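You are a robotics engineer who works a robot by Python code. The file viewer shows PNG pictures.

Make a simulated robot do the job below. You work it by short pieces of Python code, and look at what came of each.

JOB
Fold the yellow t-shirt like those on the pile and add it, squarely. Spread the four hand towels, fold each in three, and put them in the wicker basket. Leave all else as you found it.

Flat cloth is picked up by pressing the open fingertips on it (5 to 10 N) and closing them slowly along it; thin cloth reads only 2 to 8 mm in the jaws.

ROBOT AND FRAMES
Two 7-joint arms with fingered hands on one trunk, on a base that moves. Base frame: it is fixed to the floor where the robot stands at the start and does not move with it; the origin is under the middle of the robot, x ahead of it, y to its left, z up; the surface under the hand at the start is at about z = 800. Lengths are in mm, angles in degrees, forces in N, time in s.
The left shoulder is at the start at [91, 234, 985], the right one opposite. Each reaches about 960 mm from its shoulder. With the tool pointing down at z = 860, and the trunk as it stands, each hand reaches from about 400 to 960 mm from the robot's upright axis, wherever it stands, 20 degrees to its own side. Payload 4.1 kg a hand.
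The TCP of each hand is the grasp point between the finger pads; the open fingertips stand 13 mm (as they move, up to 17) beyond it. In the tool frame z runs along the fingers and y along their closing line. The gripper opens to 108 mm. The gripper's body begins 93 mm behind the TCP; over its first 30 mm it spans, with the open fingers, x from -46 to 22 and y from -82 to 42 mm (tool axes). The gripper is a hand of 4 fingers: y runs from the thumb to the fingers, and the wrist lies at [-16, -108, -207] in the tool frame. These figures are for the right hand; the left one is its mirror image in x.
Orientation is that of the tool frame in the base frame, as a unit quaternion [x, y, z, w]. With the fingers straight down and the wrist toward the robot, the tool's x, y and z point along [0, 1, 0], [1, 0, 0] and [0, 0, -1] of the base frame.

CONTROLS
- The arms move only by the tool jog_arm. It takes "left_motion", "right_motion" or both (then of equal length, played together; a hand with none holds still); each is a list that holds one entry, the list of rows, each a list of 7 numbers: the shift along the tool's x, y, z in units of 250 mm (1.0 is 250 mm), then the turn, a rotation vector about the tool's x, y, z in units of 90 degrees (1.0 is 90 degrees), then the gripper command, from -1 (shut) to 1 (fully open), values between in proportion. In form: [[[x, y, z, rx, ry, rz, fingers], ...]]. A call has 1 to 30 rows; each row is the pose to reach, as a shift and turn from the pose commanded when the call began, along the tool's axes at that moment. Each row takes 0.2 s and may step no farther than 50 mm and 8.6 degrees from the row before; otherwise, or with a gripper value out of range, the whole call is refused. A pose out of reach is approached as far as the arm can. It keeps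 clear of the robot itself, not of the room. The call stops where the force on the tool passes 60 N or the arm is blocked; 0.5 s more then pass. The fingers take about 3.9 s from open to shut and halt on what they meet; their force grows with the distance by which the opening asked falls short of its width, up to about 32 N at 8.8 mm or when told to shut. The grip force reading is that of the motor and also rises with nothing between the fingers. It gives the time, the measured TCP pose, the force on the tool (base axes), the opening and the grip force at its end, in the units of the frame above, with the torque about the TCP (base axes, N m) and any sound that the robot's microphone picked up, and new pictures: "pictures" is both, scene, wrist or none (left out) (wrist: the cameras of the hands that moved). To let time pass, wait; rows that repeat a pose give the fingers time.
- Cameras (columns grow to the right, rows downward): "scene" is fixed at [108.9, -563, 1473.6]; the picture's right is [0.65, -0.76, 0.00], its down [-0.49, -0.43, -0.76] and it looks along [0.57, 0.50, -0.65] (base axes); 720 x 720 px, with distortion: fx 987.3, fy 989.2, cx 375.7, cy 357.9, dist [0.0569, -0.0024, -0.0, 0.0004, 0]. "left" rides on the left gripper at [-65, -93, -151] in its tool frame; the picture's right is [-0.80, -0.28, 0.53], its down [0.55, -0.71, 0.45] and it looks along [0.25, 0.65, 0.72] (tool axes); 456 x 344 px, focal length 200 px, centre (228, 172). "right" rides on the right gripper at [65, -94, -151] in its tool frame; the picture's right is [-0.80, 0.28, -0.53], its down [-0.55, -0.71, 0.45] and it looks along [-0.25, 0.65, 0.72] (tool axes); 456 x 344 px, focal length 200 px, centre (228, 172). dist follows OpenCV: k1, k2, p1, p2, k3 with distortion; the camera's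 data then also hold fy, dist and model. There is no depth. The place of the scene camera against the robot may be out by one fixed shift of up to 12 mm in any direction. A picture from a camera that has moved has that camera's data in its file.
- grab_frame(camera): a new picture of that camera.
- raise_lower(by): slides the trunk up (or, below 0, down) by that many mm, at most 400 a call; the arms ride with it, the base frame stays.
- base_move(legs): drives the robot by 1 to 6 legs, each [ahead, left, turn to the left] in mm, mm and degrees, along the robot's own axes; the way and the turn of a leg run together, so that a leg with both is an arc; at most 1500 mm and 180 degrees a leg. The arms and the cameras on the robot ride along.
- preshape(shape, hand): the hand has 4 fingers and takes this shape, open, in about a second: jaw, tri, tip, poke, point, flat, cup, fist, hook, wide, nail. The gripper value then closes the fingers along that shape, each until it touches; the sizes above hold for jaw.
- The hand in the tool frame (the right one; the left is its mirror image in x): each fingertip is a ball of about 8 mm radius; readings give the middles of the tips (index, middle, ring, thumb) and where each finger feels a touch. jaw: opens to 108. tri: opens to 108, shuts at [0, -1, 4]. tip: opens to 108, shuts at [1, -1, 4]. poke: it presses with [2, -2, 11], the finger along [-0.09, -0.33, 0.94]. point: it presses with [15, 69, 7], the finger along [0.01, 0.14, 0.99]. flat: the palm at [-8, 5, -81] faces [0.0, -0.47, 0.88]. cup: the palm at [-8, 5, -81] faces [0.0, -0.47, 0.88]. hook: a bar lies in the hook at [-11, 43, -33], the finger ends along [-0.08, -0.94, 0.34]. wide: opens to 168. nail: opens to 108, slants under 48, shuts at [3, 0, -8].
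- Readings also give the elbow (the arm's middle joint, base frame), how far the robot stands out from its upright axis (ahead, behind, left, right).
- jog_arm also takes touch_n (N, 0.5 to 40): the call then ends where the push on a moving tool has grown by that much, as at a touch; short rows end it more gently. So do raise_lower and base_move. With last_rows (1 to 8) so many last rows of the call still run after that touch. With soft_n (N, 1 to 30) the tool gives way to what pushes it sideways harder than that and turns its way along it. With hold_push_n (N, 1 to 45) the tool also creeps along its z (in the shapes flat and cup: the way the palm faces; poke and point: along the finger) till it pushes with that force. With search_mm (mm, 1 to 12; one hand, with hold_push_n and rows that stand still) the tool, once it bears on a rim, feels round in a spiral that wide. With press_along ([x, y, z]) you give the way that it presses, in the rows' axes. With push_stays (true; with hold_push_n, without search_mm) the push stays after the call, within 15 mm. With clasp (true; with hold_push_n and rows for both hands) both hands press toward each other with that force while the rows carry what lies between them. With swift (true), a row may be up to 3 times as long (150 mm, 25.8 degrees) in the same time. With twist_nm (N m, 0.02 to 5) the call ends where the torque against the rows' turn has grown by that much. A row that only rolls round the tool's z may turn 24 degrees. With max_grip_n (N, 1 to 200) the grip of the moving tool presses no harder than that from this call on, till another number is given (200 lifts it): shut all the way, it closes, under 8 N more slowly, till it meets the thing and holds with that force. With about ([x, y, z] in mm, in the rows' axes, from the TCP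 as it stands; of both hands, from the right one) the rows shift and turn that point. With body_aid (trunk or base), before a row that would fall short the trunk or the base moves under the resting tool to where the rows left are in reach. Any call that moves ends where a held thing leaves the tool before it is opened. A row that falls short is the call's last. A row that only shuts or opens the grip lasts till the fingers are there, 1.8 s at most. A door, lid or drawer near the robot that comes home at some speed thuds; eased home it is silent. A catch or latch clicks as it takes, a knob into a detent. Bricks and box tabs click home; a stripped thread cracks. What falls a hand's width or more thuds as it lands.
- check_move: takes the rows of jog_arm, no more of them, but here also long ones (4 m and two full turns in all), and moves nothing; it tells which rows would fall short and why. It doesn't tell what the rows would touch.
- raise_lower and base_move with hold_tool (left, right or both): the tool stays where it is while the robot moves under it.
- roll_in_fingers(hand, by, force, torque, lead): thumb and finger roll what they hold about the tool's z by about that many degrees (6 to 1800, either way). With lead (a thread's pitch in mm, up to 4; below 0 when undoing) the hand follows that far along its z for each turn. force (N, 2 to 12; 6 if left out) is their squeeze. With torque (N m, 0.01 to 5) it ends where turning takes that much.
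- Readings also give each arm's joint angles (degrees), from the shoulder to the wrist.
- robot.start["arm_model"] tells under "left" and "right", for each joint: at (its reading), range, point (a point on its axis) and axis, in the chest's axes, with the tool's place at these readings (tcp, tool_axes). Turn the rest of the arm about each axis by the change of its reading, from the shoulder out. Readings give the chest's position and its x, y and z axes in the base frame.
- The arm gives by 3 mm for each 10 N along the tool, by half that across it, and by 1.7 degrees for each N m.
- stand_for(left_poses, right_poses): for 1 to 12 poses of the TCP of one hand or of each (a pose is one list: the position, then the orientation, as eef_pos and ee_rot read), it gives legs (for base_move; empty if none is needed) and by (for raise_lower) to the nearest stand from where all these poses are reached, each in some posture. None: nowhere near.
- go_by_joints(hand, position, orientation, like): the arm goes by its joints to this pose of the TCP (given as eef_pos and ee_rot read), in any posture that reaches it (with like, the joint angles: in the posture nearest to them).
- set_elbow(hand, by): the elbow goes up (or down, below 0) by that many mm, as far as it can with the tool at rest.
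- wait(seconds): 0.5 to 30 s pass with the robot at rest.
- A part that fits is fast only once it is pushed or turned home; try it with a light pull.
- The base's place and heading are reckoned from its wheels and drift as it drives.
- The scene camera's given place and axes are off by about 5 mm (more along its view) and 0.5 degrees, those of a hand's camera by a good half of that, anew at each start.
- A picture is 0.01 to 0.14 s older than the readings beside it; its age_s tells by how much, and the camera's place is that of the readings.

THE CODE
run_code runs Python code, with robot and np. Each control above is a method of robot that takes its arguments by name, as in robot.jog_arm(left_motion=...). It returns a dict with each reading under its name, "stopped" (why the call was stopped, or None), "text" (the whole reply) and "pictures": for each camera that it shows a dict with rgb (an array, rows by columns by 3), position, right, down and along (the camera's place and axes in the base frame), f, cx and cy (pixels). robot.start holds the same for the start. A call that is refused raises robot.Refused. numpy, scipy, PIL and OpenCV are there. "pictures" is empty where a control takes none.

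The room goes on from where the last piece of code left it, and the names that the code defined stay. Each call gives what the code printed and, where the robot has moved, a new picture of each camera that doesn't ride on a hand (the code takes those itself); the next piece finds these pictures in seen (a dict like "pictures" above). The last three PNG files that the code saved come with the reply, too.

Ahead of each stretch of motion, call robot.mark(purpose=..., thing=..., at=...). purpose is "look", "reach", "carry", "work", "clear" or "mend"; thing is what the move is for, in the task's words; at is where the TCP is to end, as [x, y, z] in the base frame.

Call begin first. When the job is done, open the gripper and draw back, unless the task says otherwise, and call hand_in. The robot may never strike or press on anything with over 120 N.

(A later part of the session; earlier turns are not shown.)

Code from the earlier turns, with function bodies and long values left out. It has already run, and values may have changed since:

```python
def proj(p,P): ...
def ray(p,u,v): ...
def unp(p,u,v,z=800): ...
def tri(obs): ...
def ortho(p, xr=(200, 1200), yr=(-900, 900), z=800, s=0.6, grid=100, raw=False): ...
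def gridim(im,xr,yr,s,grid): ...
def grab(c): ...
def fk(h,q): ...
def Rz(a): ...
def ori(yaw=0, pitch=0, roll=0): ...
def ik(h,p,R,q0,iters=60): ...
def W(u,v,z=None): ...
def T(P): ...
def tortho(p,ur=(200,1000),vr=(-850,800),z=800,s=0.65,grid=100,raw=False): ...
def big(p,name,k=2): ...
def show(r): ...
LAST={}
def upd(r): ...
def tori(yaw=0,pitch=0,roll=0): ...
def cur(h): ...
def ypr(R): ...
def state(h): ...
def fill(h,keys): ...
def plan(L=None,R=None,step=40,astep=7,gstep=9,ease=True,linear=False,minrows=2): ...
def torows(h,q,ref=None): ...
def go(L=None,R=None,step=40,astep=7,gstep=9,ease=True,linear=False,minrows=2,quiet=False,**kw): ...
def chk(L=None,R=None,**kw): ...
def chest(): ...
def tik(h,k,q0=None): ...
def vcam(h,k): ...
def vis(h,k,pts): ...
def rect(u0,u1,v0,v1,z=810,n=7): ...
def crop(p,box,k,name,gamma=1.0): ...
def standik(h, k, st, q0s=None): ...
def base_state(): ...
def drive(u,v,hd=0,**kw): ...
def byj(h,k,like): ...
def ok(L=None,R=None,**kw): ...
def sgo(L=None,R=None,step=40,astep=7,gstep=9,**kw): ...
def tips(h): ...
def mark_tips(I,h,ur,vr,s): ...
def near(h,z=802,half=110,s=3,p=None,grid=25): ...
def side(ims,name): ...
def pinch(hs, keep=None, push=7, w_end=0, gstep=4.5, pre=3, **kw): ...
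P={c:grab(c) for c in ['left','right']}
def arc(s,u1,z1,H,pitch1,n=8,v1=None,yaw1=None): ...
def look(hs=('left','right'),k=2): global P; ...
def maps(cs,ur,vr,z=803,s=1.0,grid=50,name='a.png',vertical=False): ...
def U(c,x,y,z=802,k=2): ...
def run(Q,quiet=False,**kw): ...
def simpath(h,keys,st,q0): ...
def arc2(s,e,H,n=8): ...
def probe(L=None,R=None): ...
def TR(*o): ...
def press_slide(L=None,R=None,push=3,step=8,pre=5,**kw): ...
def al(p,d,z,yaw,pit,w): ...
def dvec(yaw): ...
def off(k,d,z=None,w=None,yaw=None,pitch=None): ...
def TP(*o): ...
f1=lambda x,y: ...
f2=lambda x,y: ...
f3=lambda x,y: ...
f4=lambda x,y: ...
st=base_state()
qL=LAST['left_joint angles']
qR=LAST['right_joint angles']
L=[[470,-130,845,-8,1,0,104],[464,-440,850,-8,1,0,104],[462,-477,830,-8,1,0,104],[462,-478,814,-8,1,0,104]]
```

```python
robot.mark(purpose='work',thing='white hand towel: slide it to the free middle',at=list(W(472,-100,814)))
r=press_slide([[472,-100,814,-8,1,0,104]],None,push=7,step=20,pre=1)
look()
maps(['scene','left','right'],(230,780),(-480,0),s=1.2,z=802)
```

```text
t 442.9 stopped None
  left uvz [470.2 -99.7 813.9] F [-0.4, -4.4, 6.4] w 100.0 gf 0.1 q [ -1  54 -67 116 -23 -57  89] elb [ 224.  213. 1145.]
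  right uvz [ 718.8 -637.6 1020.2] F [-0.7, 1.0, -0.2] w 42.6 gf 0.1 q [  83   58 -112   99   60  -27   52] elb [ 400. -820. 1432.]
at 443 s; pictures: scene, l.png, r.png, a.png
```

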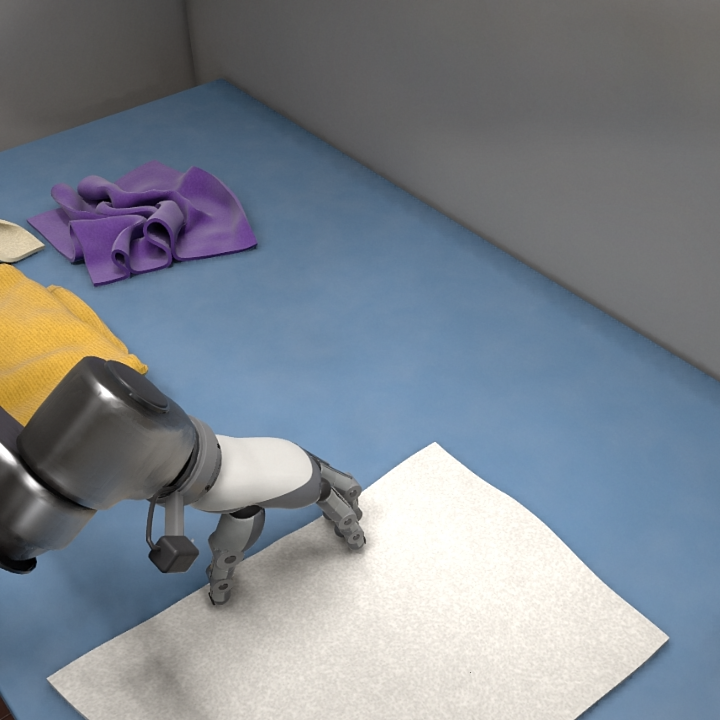

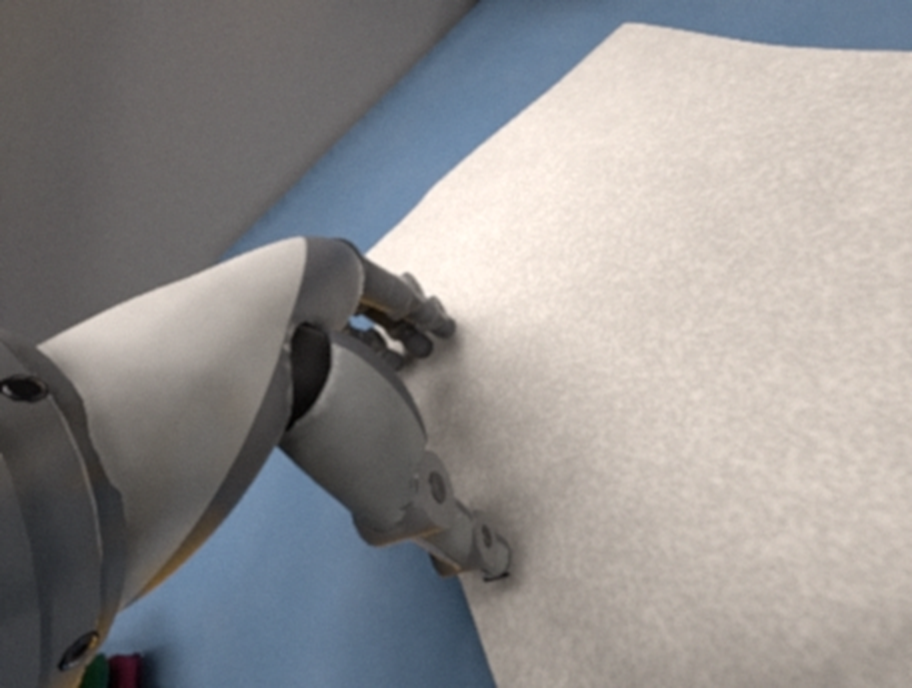

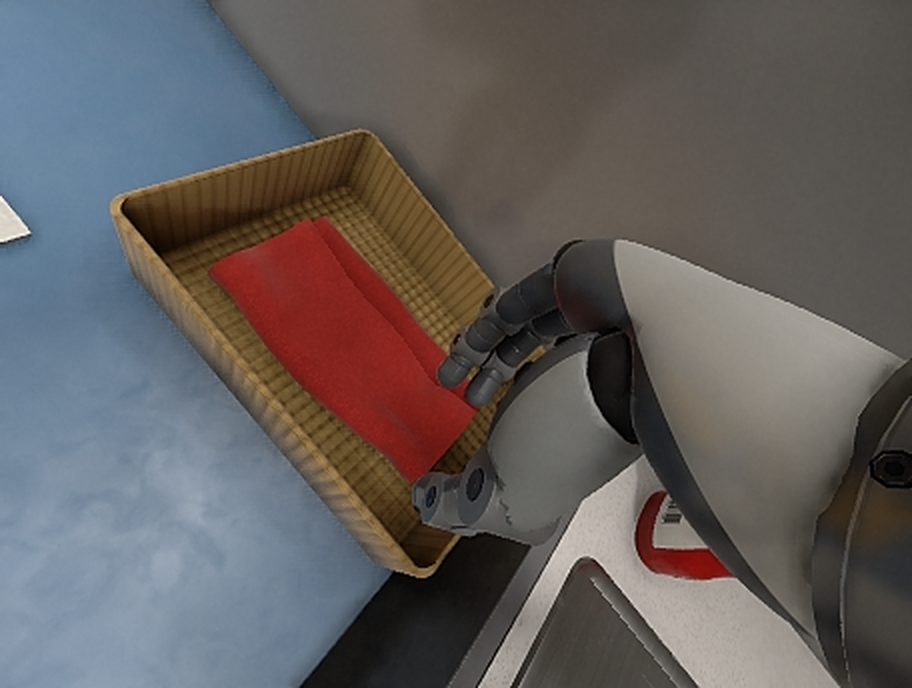

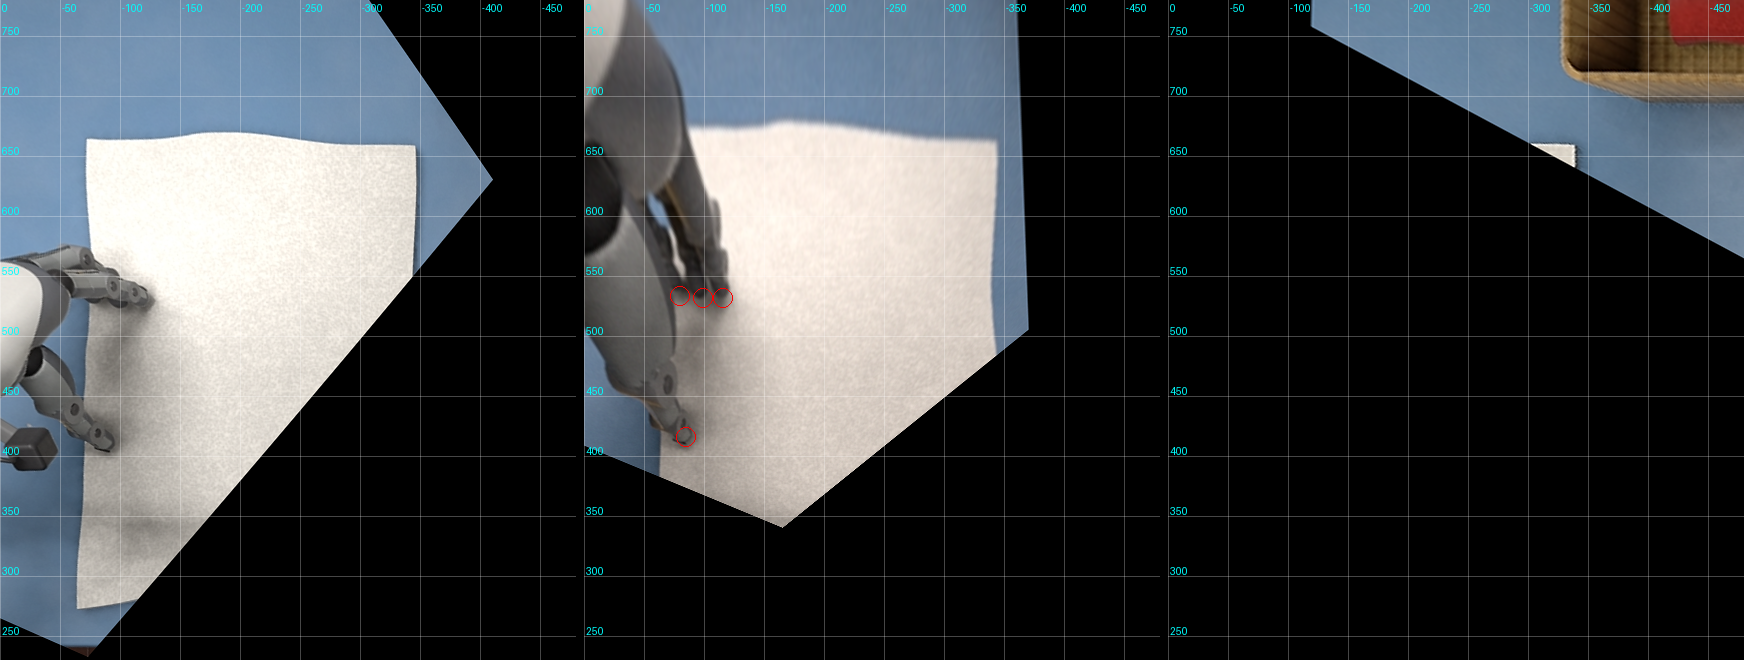

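```python
robot.mark(purpose='reach',thing='white hand towel, far corners',at=list(W(630,-205,815)))
L=[[480,-99,850,-8,1,0,96],[560,-96,875,-5,1,0,70],[625,-94,850,-2,2,0,48],[633,-94,818,-2,2,0,44]]
R=[[690,-560,1000,16,-6,0,44],[650,-420,940,8,-2,0,44],[628,-324,860,1,2,0,44],[626,-317,818,0,2,0,44]]
sgo(L,R,step=[40,42,40,16])
look()
side([near('left',z=803,half=70,s=4,p=P['left']),near('right',z=803,half=70,s=4,p=P['right'])],'a.png')
```

```text
t 446.8 stopped None
  left uvz [632.9 -93.9 820.1] F [0.7, -0.5, 1.1] w 44.2 gf 0.1 q [ 15  49 -62 102  -6 -54  84] elb [ 318.  175. 1138.]
  right uvz [ 626.5 -318.7  817. ] F [0.5, 0.7, 1.8] w 42.6 gf 0.2 q [  53   17 -103   85    8  -65  108] elb [ 419. -628. 1167.]
at 447 s; pictures: scene, l.png, r.png, a.png
```

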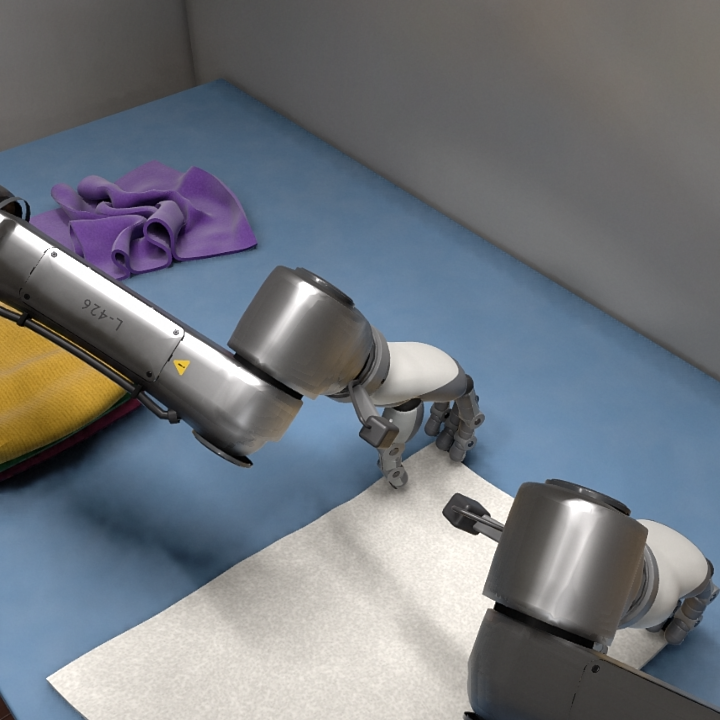

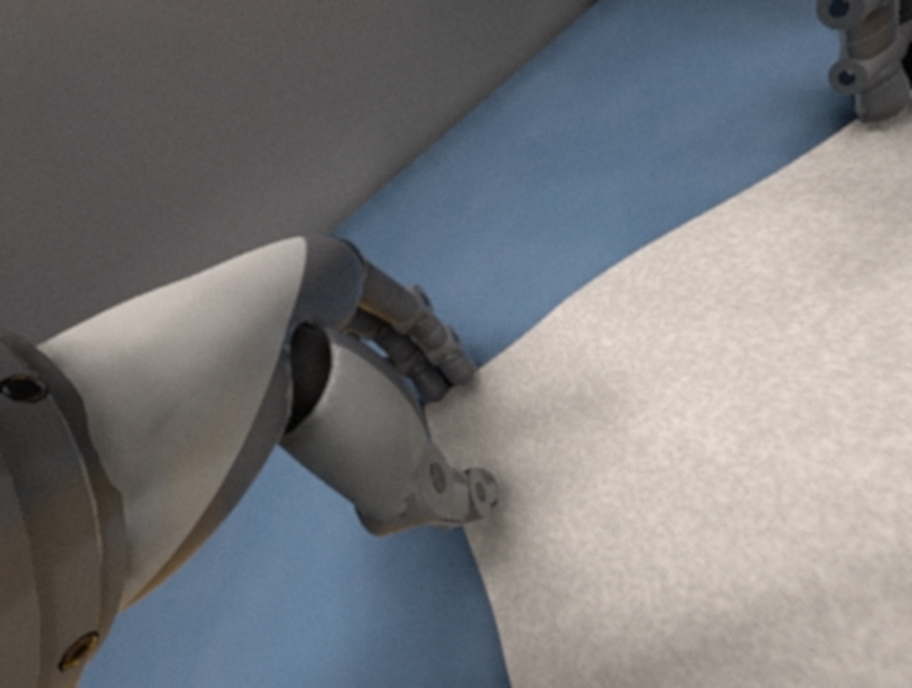

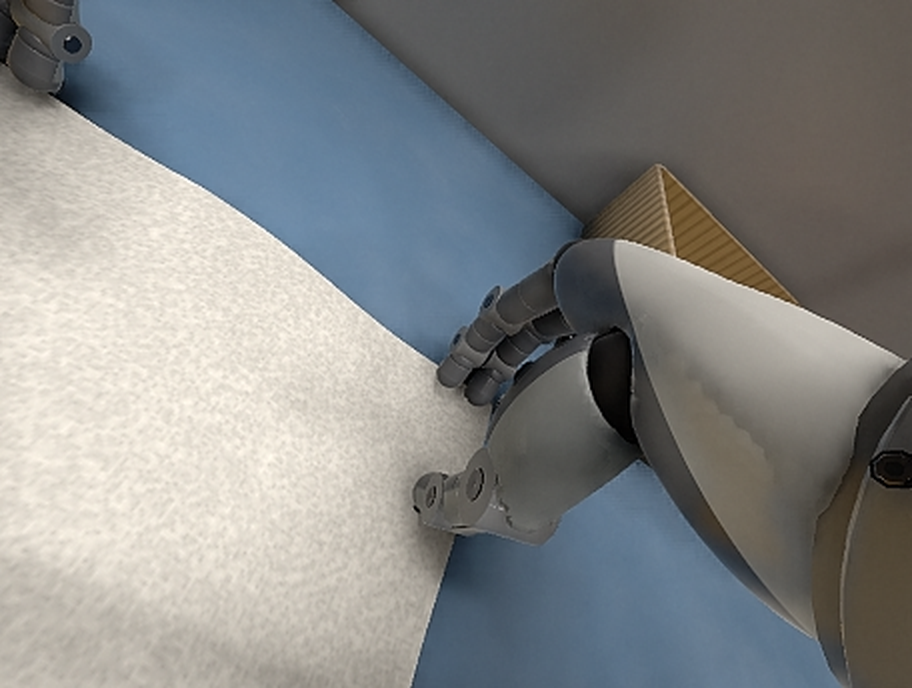

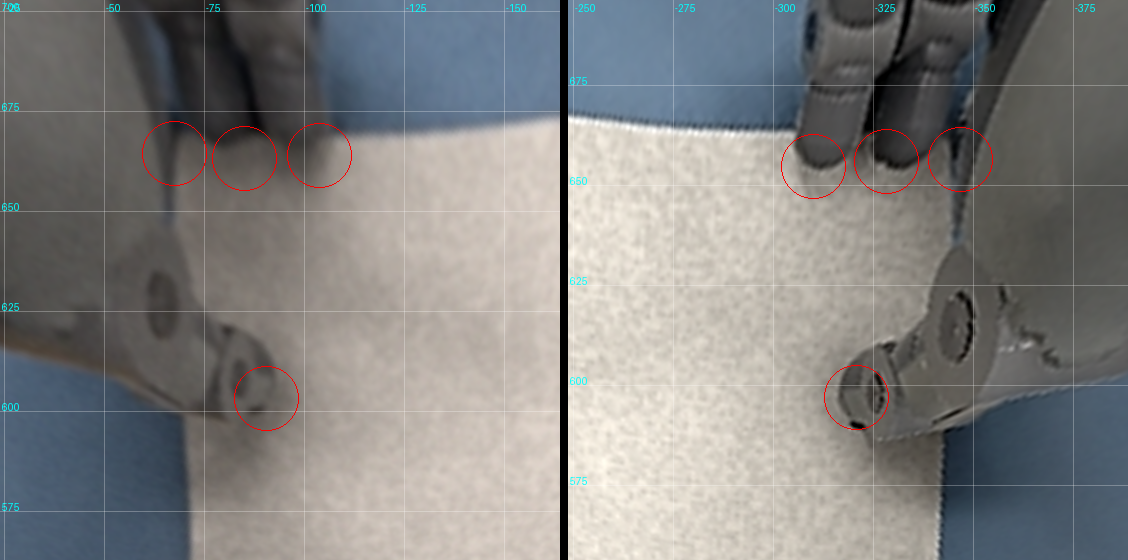

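```python
r=pinch(['left','right'],keep={'left':0.3,'right':0.3},push=7,pre=5,max_grip_n=18)
robot.mark(purpose='work',thing='white hand towel: draw it straight, then fold the far third over',at=list(W(600,-205,831)))
sl,sr=state('left'),state('right'); print(sl.round(),sr.round())
sgo([[660,-94,822,-2,2,0],[728,-94,824,-2,2,0]],[[655,-318,822,0,2,0],[723,-318,824,0,2,0]],step=[12,20])
look()
maps(['scene','left','right'],(330,830),(-400,-20),s=1.3,z=802)
```

```text
t 453.2 stopped None
  left uvz [639.3 -94.3 813.2] F [-1.8, -1.1, 7.9] w 10.9 gf 17.5 q [ 15  48 -62 100  -6 -53  84] elb [ 320.  169. 1134.]
  right uvz [ 632.3 -319.3  814. ] F [-1.3, 1.1, 8.3] w 9.0 gf 17.3 q [  52   16 -102   83    8  -64  107] elb [ 418. -625. 1165.]
['left_fingertips: [[-7.5, 11.8, 3.0], [9.9, 12.1, 3.5], [27.4, 9.1, 1.2], [-1.7, -4.4, 0.6]]', 'right_fingertips: [[9.9, 10.5, 2.7], [-10.0, 11.4, 3.3], [-26.2, 8.2, -0.2], [2.1, -5.8, 1.1]]']
[639. -94. 813.  -2.   2.  -0.   0.] [ 632. -319.  814.    0.    2.   -0.    0.]
t 455.9 stopped None
  left uvz [728.2 -93.8 824.4] F [-0.6, -1.6, 0.0] w 5.9 gf 17.7 q [ 25  46 -62  89   4 -49  78] elb [ 377.  142. 1146.]
  right uvz [ 723.2 -318.5  823.6] F [-0.2, -1.1, 1.4] w 1.7 gf 18.0 q [  57   12 -100   68   16  -52  100] elb [ 440. -590. 1184.]
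at 456 s; pictures: scene, l.png, r.png, a.png
```

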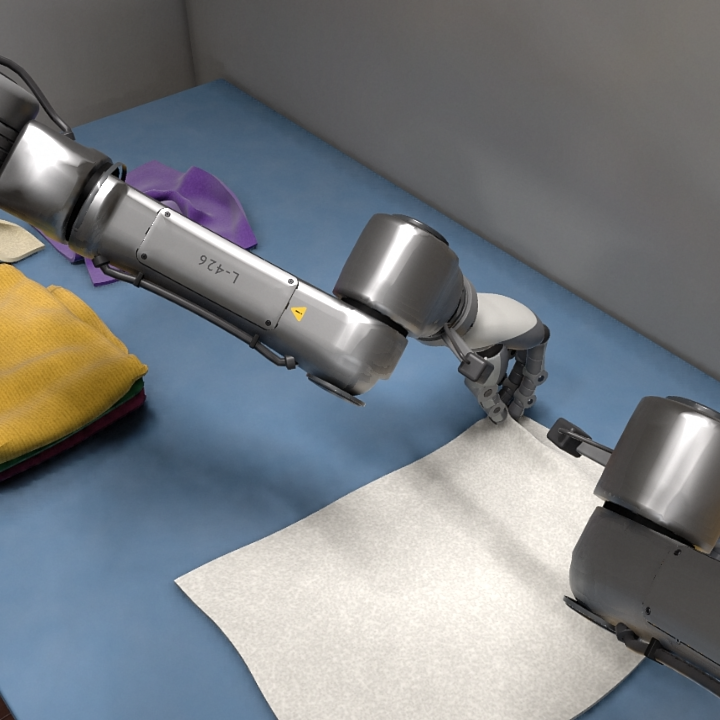

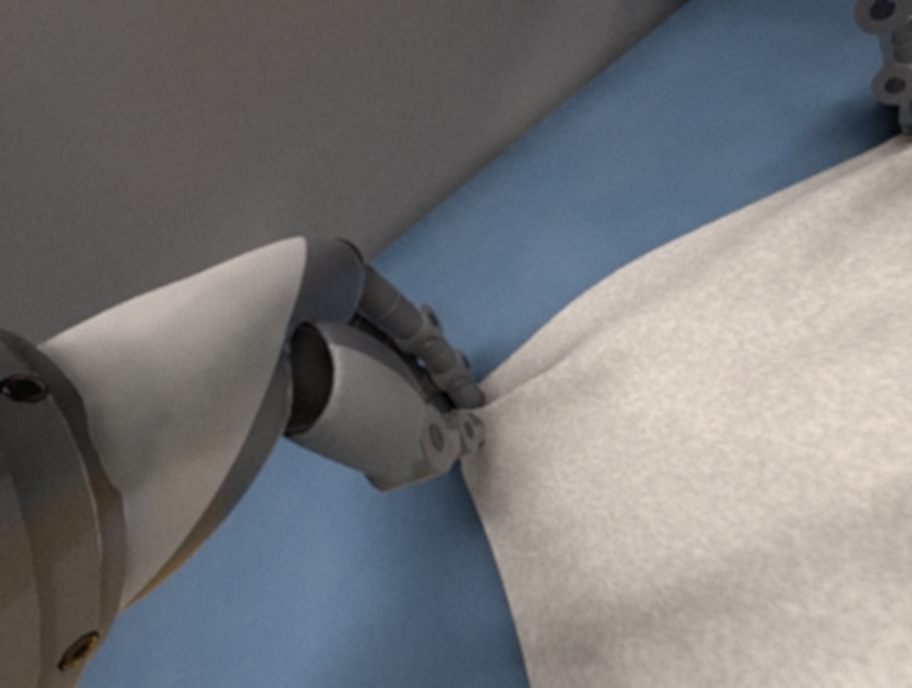

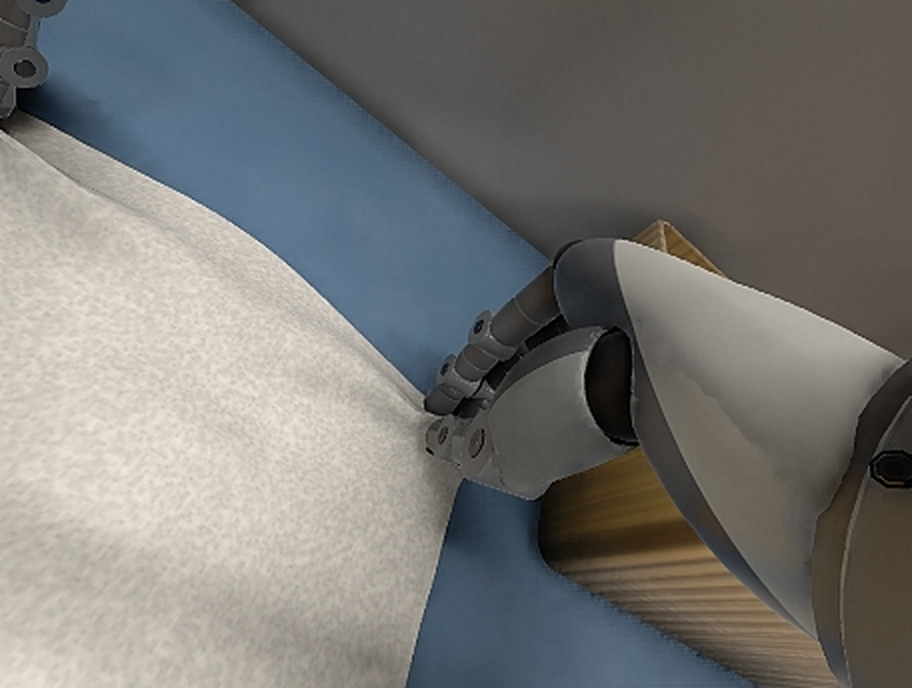

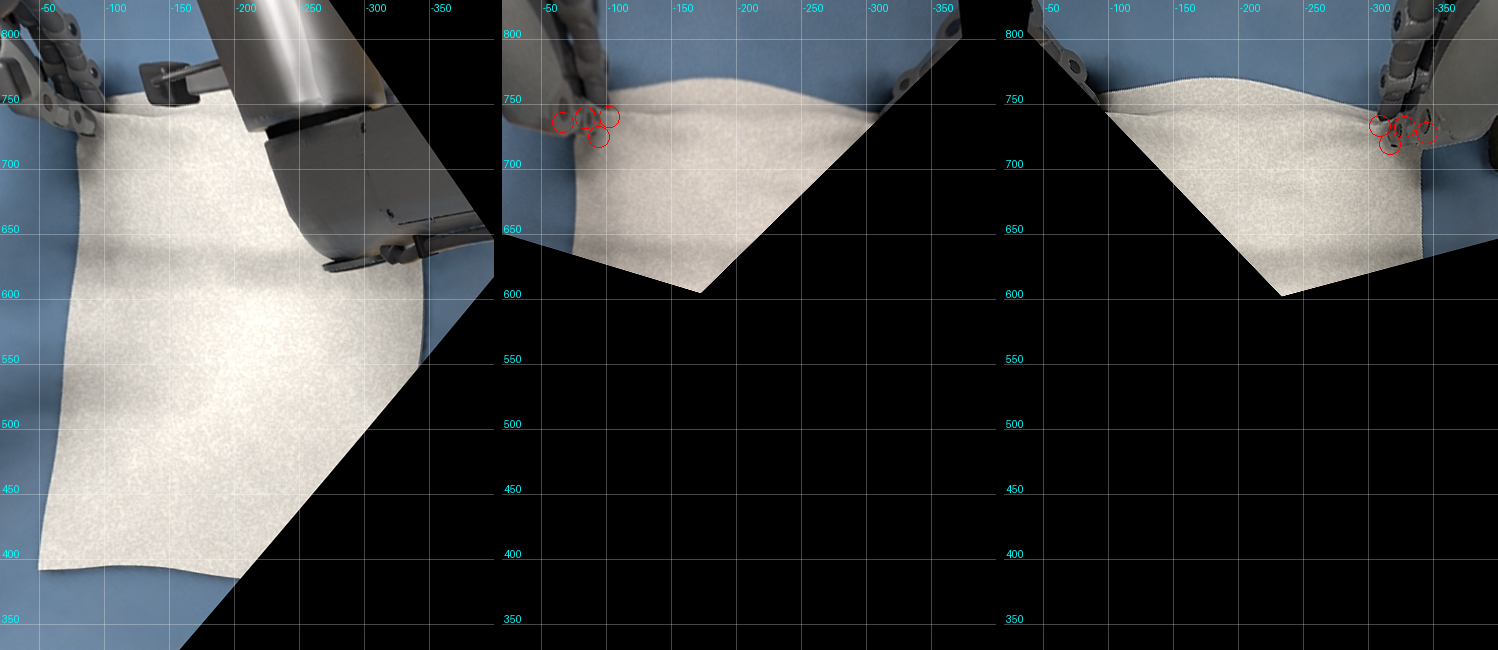

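```python
sl,sr=state('left'),state('right')
L=arc2(sl,[598,-91,831,-4,15,0],38); R=arc2(sr,[574,-314,831,-3,15,0],40)
sgo(L,R,step=16)
look()
maps(['scene','left','right'],(330,830),(-400,-20),s=1.3,z=808)
```

```text
t 459.8 stopped None
  left uvz [597.1 -90.5 831. ] F [1.2, -1.9, -0.7] w 5.9 gf 17.9 q [  3  48 -57 103 -31 -50  93] elb [ 247.  185. 1121.]
  right uvz [ 573.9 -313.6  831.6] F [0.5, 0.0, 0.7] w 1.4 gf 17.4 q [  47   16 -107   91  -11  -80  118] elb [ 387. -632. 1133.]
at 460 s; pictures: scene, l.png, r.png, a.png
```

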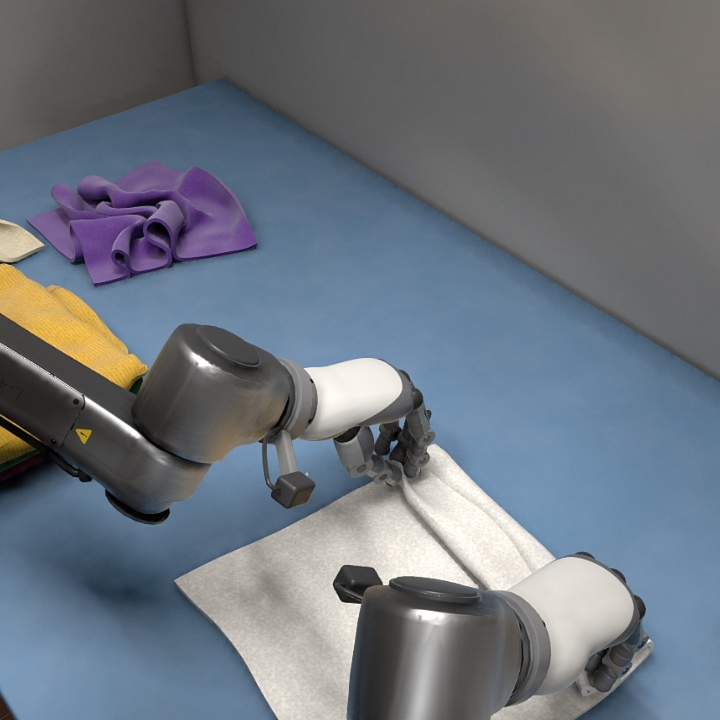

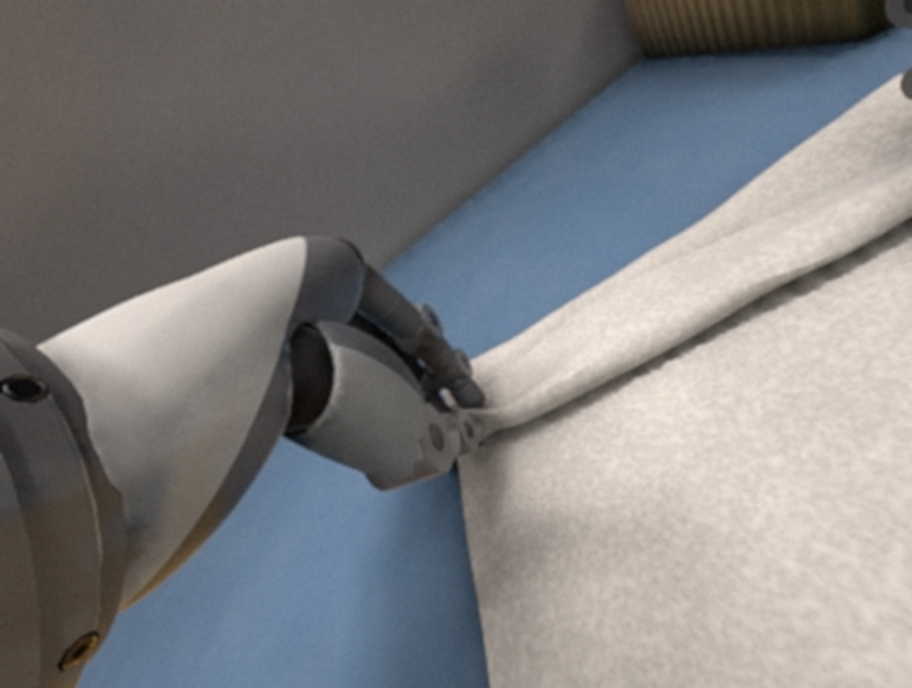

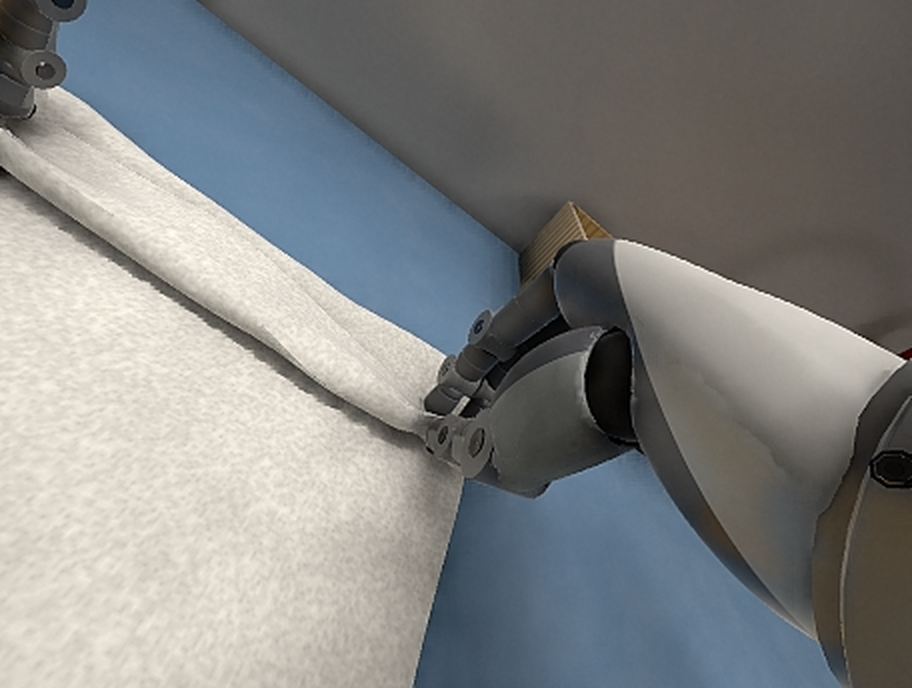

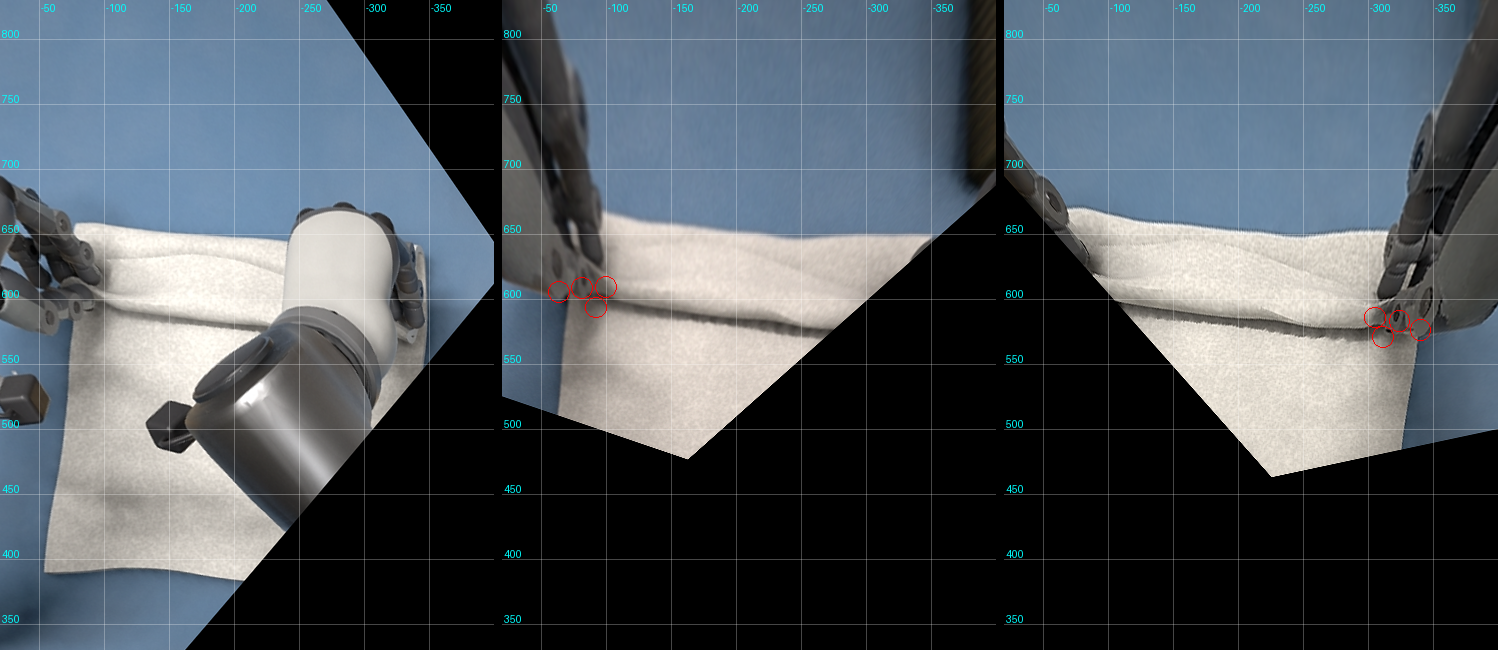

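```python
robot.mark(purpose='work',thing='white hand towel: brush the hem flat',at=list(W(490,-200,829)))
L=[[603,-92,837,-4,2,0,40],[613,-100,837,-6,-11,0,44],[612,-103,828.5,-6,-12,0,44],[565,-100,828.5,-6,-12,0,44],[500,-95,828.5,-10,-12,0,44],[440,-84,872,-18,-6,0,44]]
R=[[581,-313,837,-3,2,0,40],[594,-308,837,-1,-11,0,44],[593,-305,828.5,-1,-12,0,44],[546,-302,828.5,-1,-12,0,44],[480,-298,828.5,3,-12,0,44],[422,-296,872,10,-6,0,44]]
sgo(L,R,step=[15,15,12,15,18,30],gstep=8,astep=6)
look()
maps(['scene','left','right'],(330,730),(-400,-20),s=1.4,z=803)
```

```text
t 464.1 stopped None
  left uvz [440.6 -84.  872.5] F [1.2, -1.9, -0.1] w 42.6 gf 0.1 q [  2  64 -69 130 -10 -58  77] elb [ 244.  252. 1203.]
  right uvz [ 421.7 -295.9  872.4] F [0.3, 0.4, -0.3] w 43.4 gf 0.0 q [  49   20 -110  118    5  -86  108] elb [ 397. -656. 1151.]
at 464 s; pictures: scene, l.png, r.png, a.png
```

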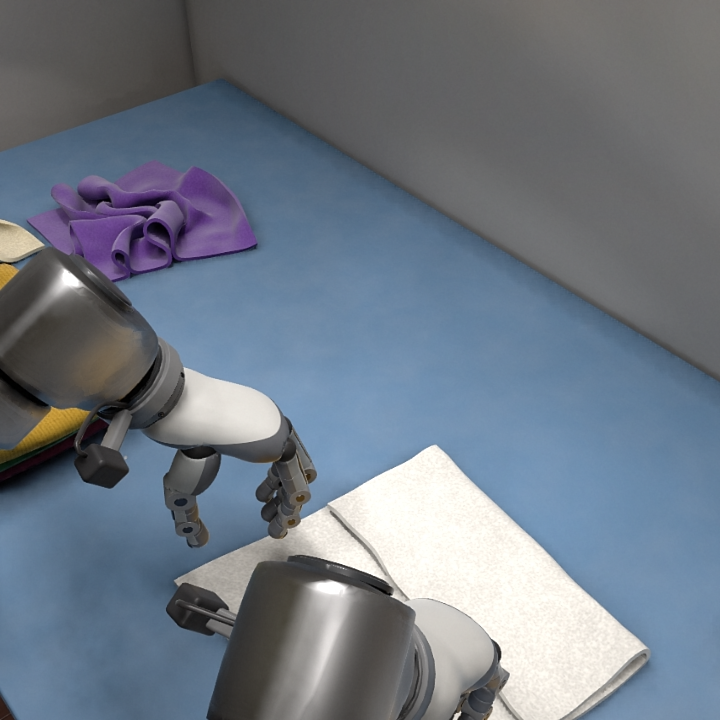

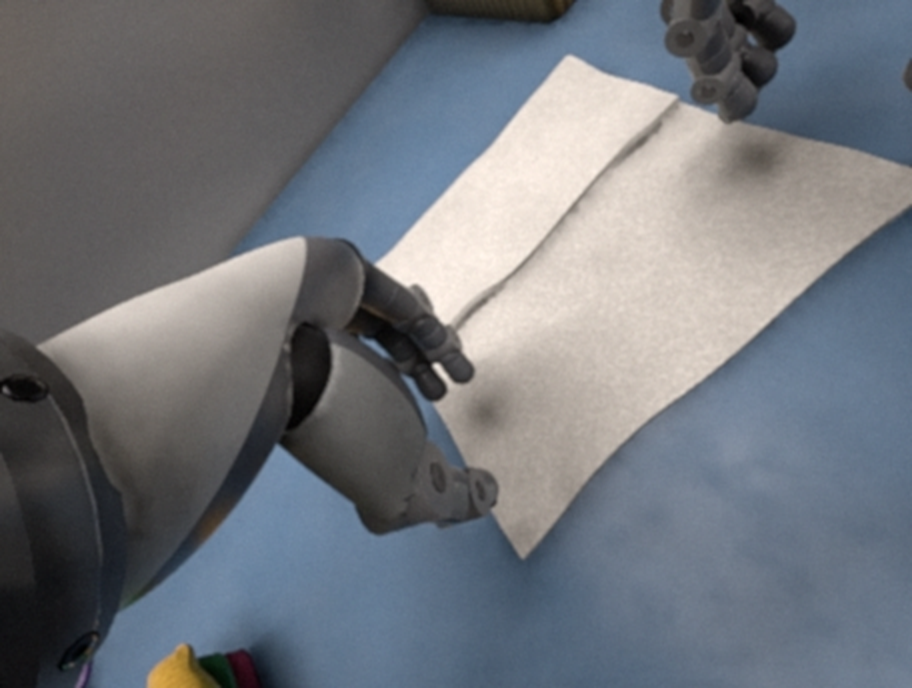

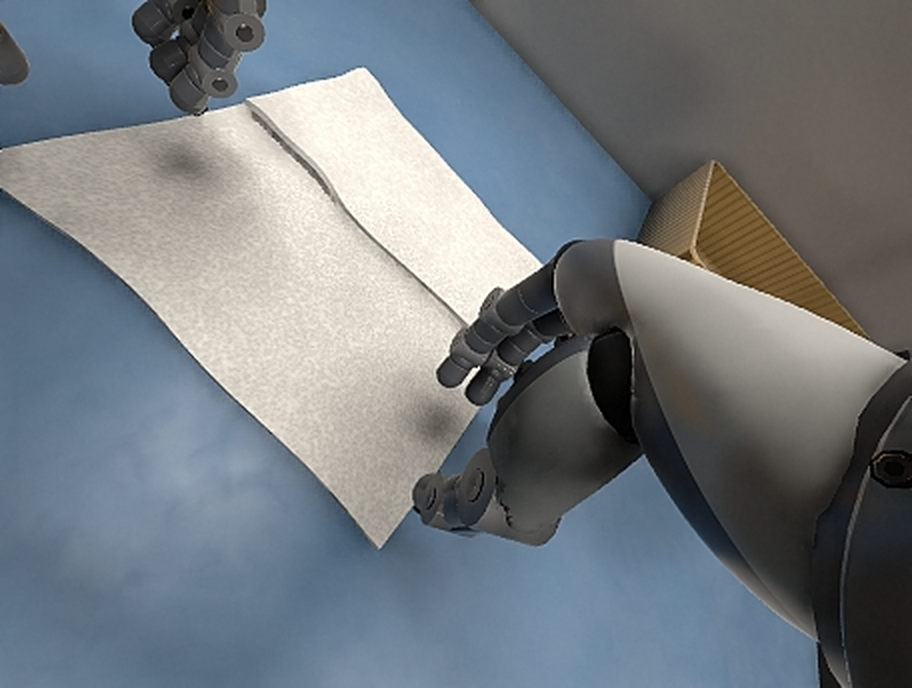

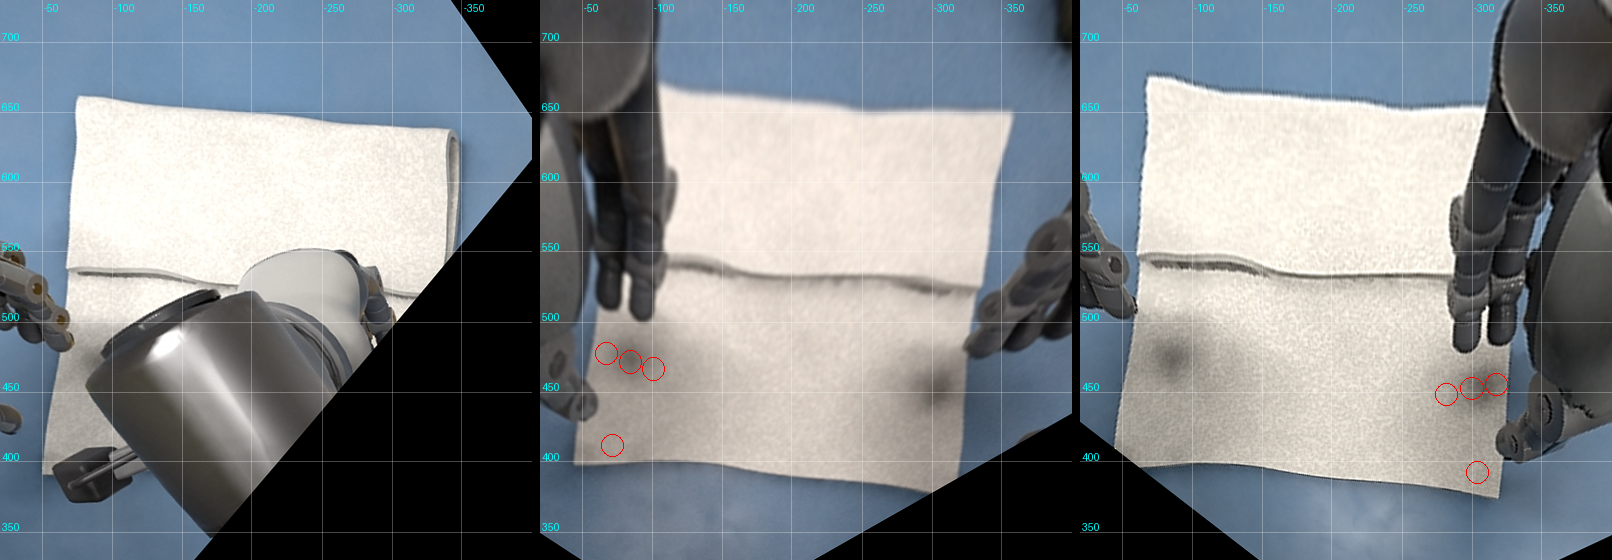

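```python
robot.mark(purpose='work',thing='white hand towel: fold the near third over',at=list(W(584,-202,837)))
L=[[432,-74,840,-9,1,0,44],[431,-73,817,-6,2,0,44]]
R=[[413,-293,840,1,1,0,44],[411,-293,817,-3,2,0,44]]
sgo(L,R,step=[25,14])
r=pinch(['left','right'],keep={'left':0.8,'right':0.8},push=7,pre=3,max_grip_n=18)
sl,sr=state('left'),state('right'); print(sl.round(),sr.round())
if min(LAST['left_grip_width'],LAST['right_grip_width'])>6:
    L=arc2(sl,[594,-93,837,-6,-14,0],44); R=arc2(sr,[574,-312,837,-3,-14,0],44)
    sgo(L,R,step=18)
look()
maps(['scene','left','right'],(430,730),(-400,-20),s=1.4,z=812)
```

```text
t 465.5 stopped None
  left uvz [430.8 -72.8 817. ] F [0.6, -1.7, 0.8] w 42.6 gf 0.2 q [ -9  56 -64 118 -30 -55  92] elb [ 180.  229. 1159.]
  right uvz [ 411.7 -292.9  817.3] F [0.2, 1.4, 1.8] w 43.4 gf 0.0 q [  40   15 -113  106   -6  -93  119] elb [ 350. -627. 1100.]
t 469.0 stopped None
  left uvz [447.2 -74.9 814.5] F [-2.8, 0.4, 6.8] w 14.0 gf 18.3 q [ -7  55 -63 116 -28 -54  91] elb [ 189.  225. 1154.]
  right uvz [ 426.8 -293.1  815.1] F [-2.3, 0.2, 8.5] w 7.6 gf 18.1 q [  40   15 -112  104   -6  -91  118] elb [ 353. -628. 1103.]
['left_fingertips: [[-6.9, 13.3, 3.5], [10.0, 13.7, 3.2], [27.1, 11.1, 1.0], [-2.2, -3.4, -1.6]]', 'right_fingertips: [[8.2, 10.2, 4.6], [-10.2, 11.8, 3.6], [-27.5, 7.9, -0.4], [2.7, -6.1, 0.9]]']
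[447. -75. 814.  -6.   2.  -0.   0.] [ 427. -293.  815.   -3.    2.   -0.    0.]
t 471.9 stopped None
  left uvz [593.5 -92.2 838.8] F [-1.4, -2.6, 1.9] w 10.4 gf 18.6 q [ 20  54 -64 111  19 -62  73] elb [ 347.  190. 1173.]
  right uvz [ 575.  -313.1  837.1] F [0.0, 1.0, -0.3] w 3.1 gf 17.9 q [ 53  18 -95  94  27 -72  98] elb [ 420. -636. 1172.]
at 472 s; pictures: scene, l.png, r.png, a.png
```

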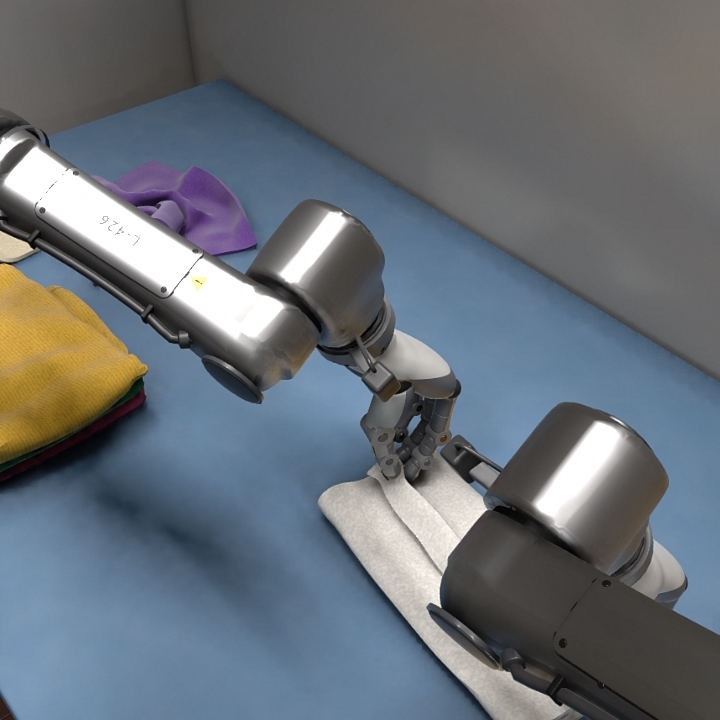

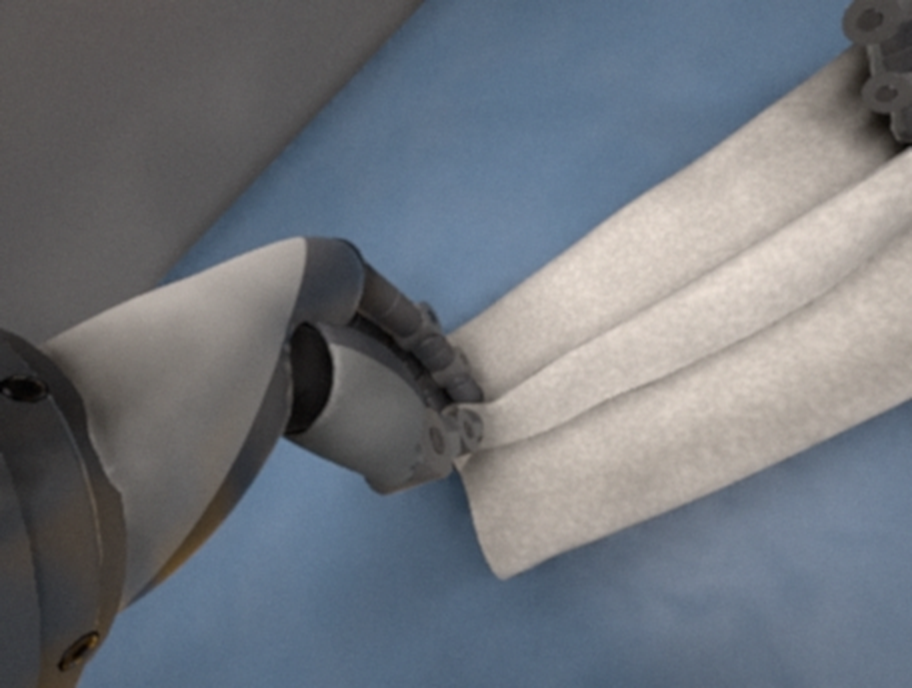

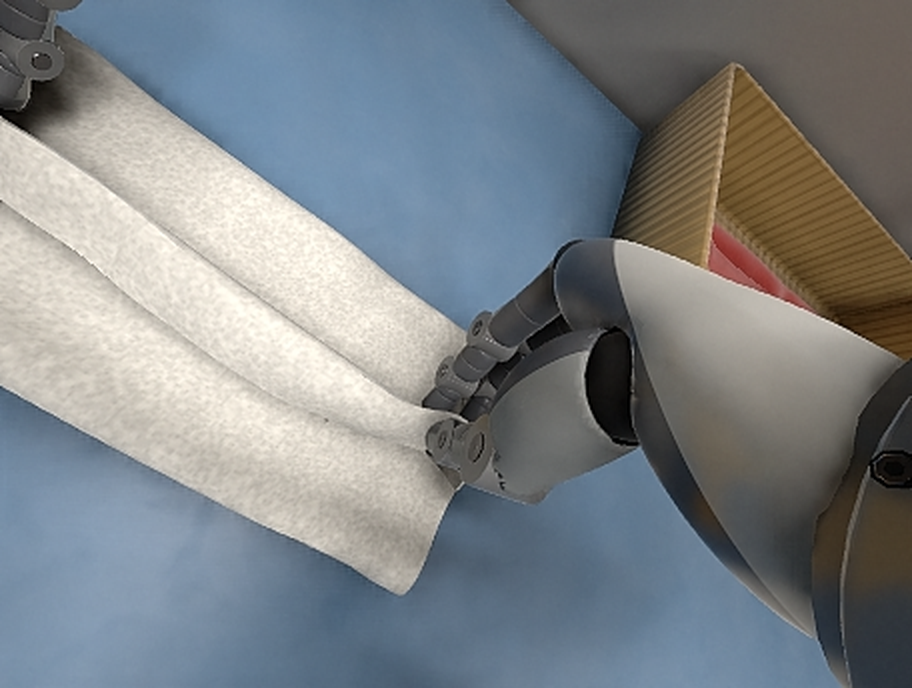

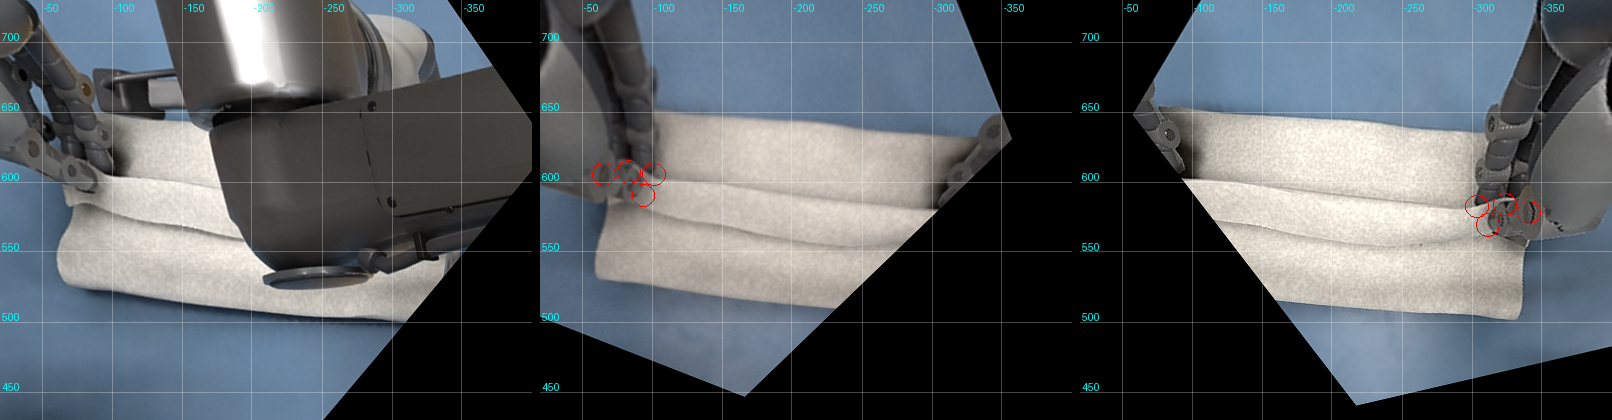

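```python
robot.mark(purpose='work',thing='white hand towel: brush the hem flat',at=list(W(660,-205,834)))
L=[[594,-93,842,-6,0,0,42],[591,-95,835,-6,10,0,44],[628,-98,834.5,-6,11,0,44],[668,-102,835,-6,11,0,44],[680,-104,860,-7,4,0,46],[590,-104,895,-10,-6,0,50]]
R=[[574,-312,842,-3,0,0,42],[571,-310,834,-3,10,0,44],[608,-312,833.5,-3,11,0,44],[648,-314,834,-3,11,0,44],[660,-312,860,-2,4,0,46],[572,-298,895,2,-6,0,50]]
sgo(L,R,step=[15,12,15,15,22,35],gstep=8,astep=6)
look()
maps(['scene','left','right'],(430,730),(-400,-20),s=1.4,z=812)
```

```text
t 476.0 stopped None
  left uvz [ 590.1 -103.8  895. ] F [-0.6, -0.4, 0.6] w 49.6 gf 0.1 q [ 20  59 -64 120  11 -63  75] elb [ 338.  211. 1194.]
  right uvz [ 571.4 -298.   894.7] F [-1.0, 0.8, 0.8] w 48.7 gf 0.1 q [ 56  20 -98 104  19 -78 103] elb [ 434. -645. 1194.]
at 476 s; pictures: scene, l.png, r.png, a.png
```

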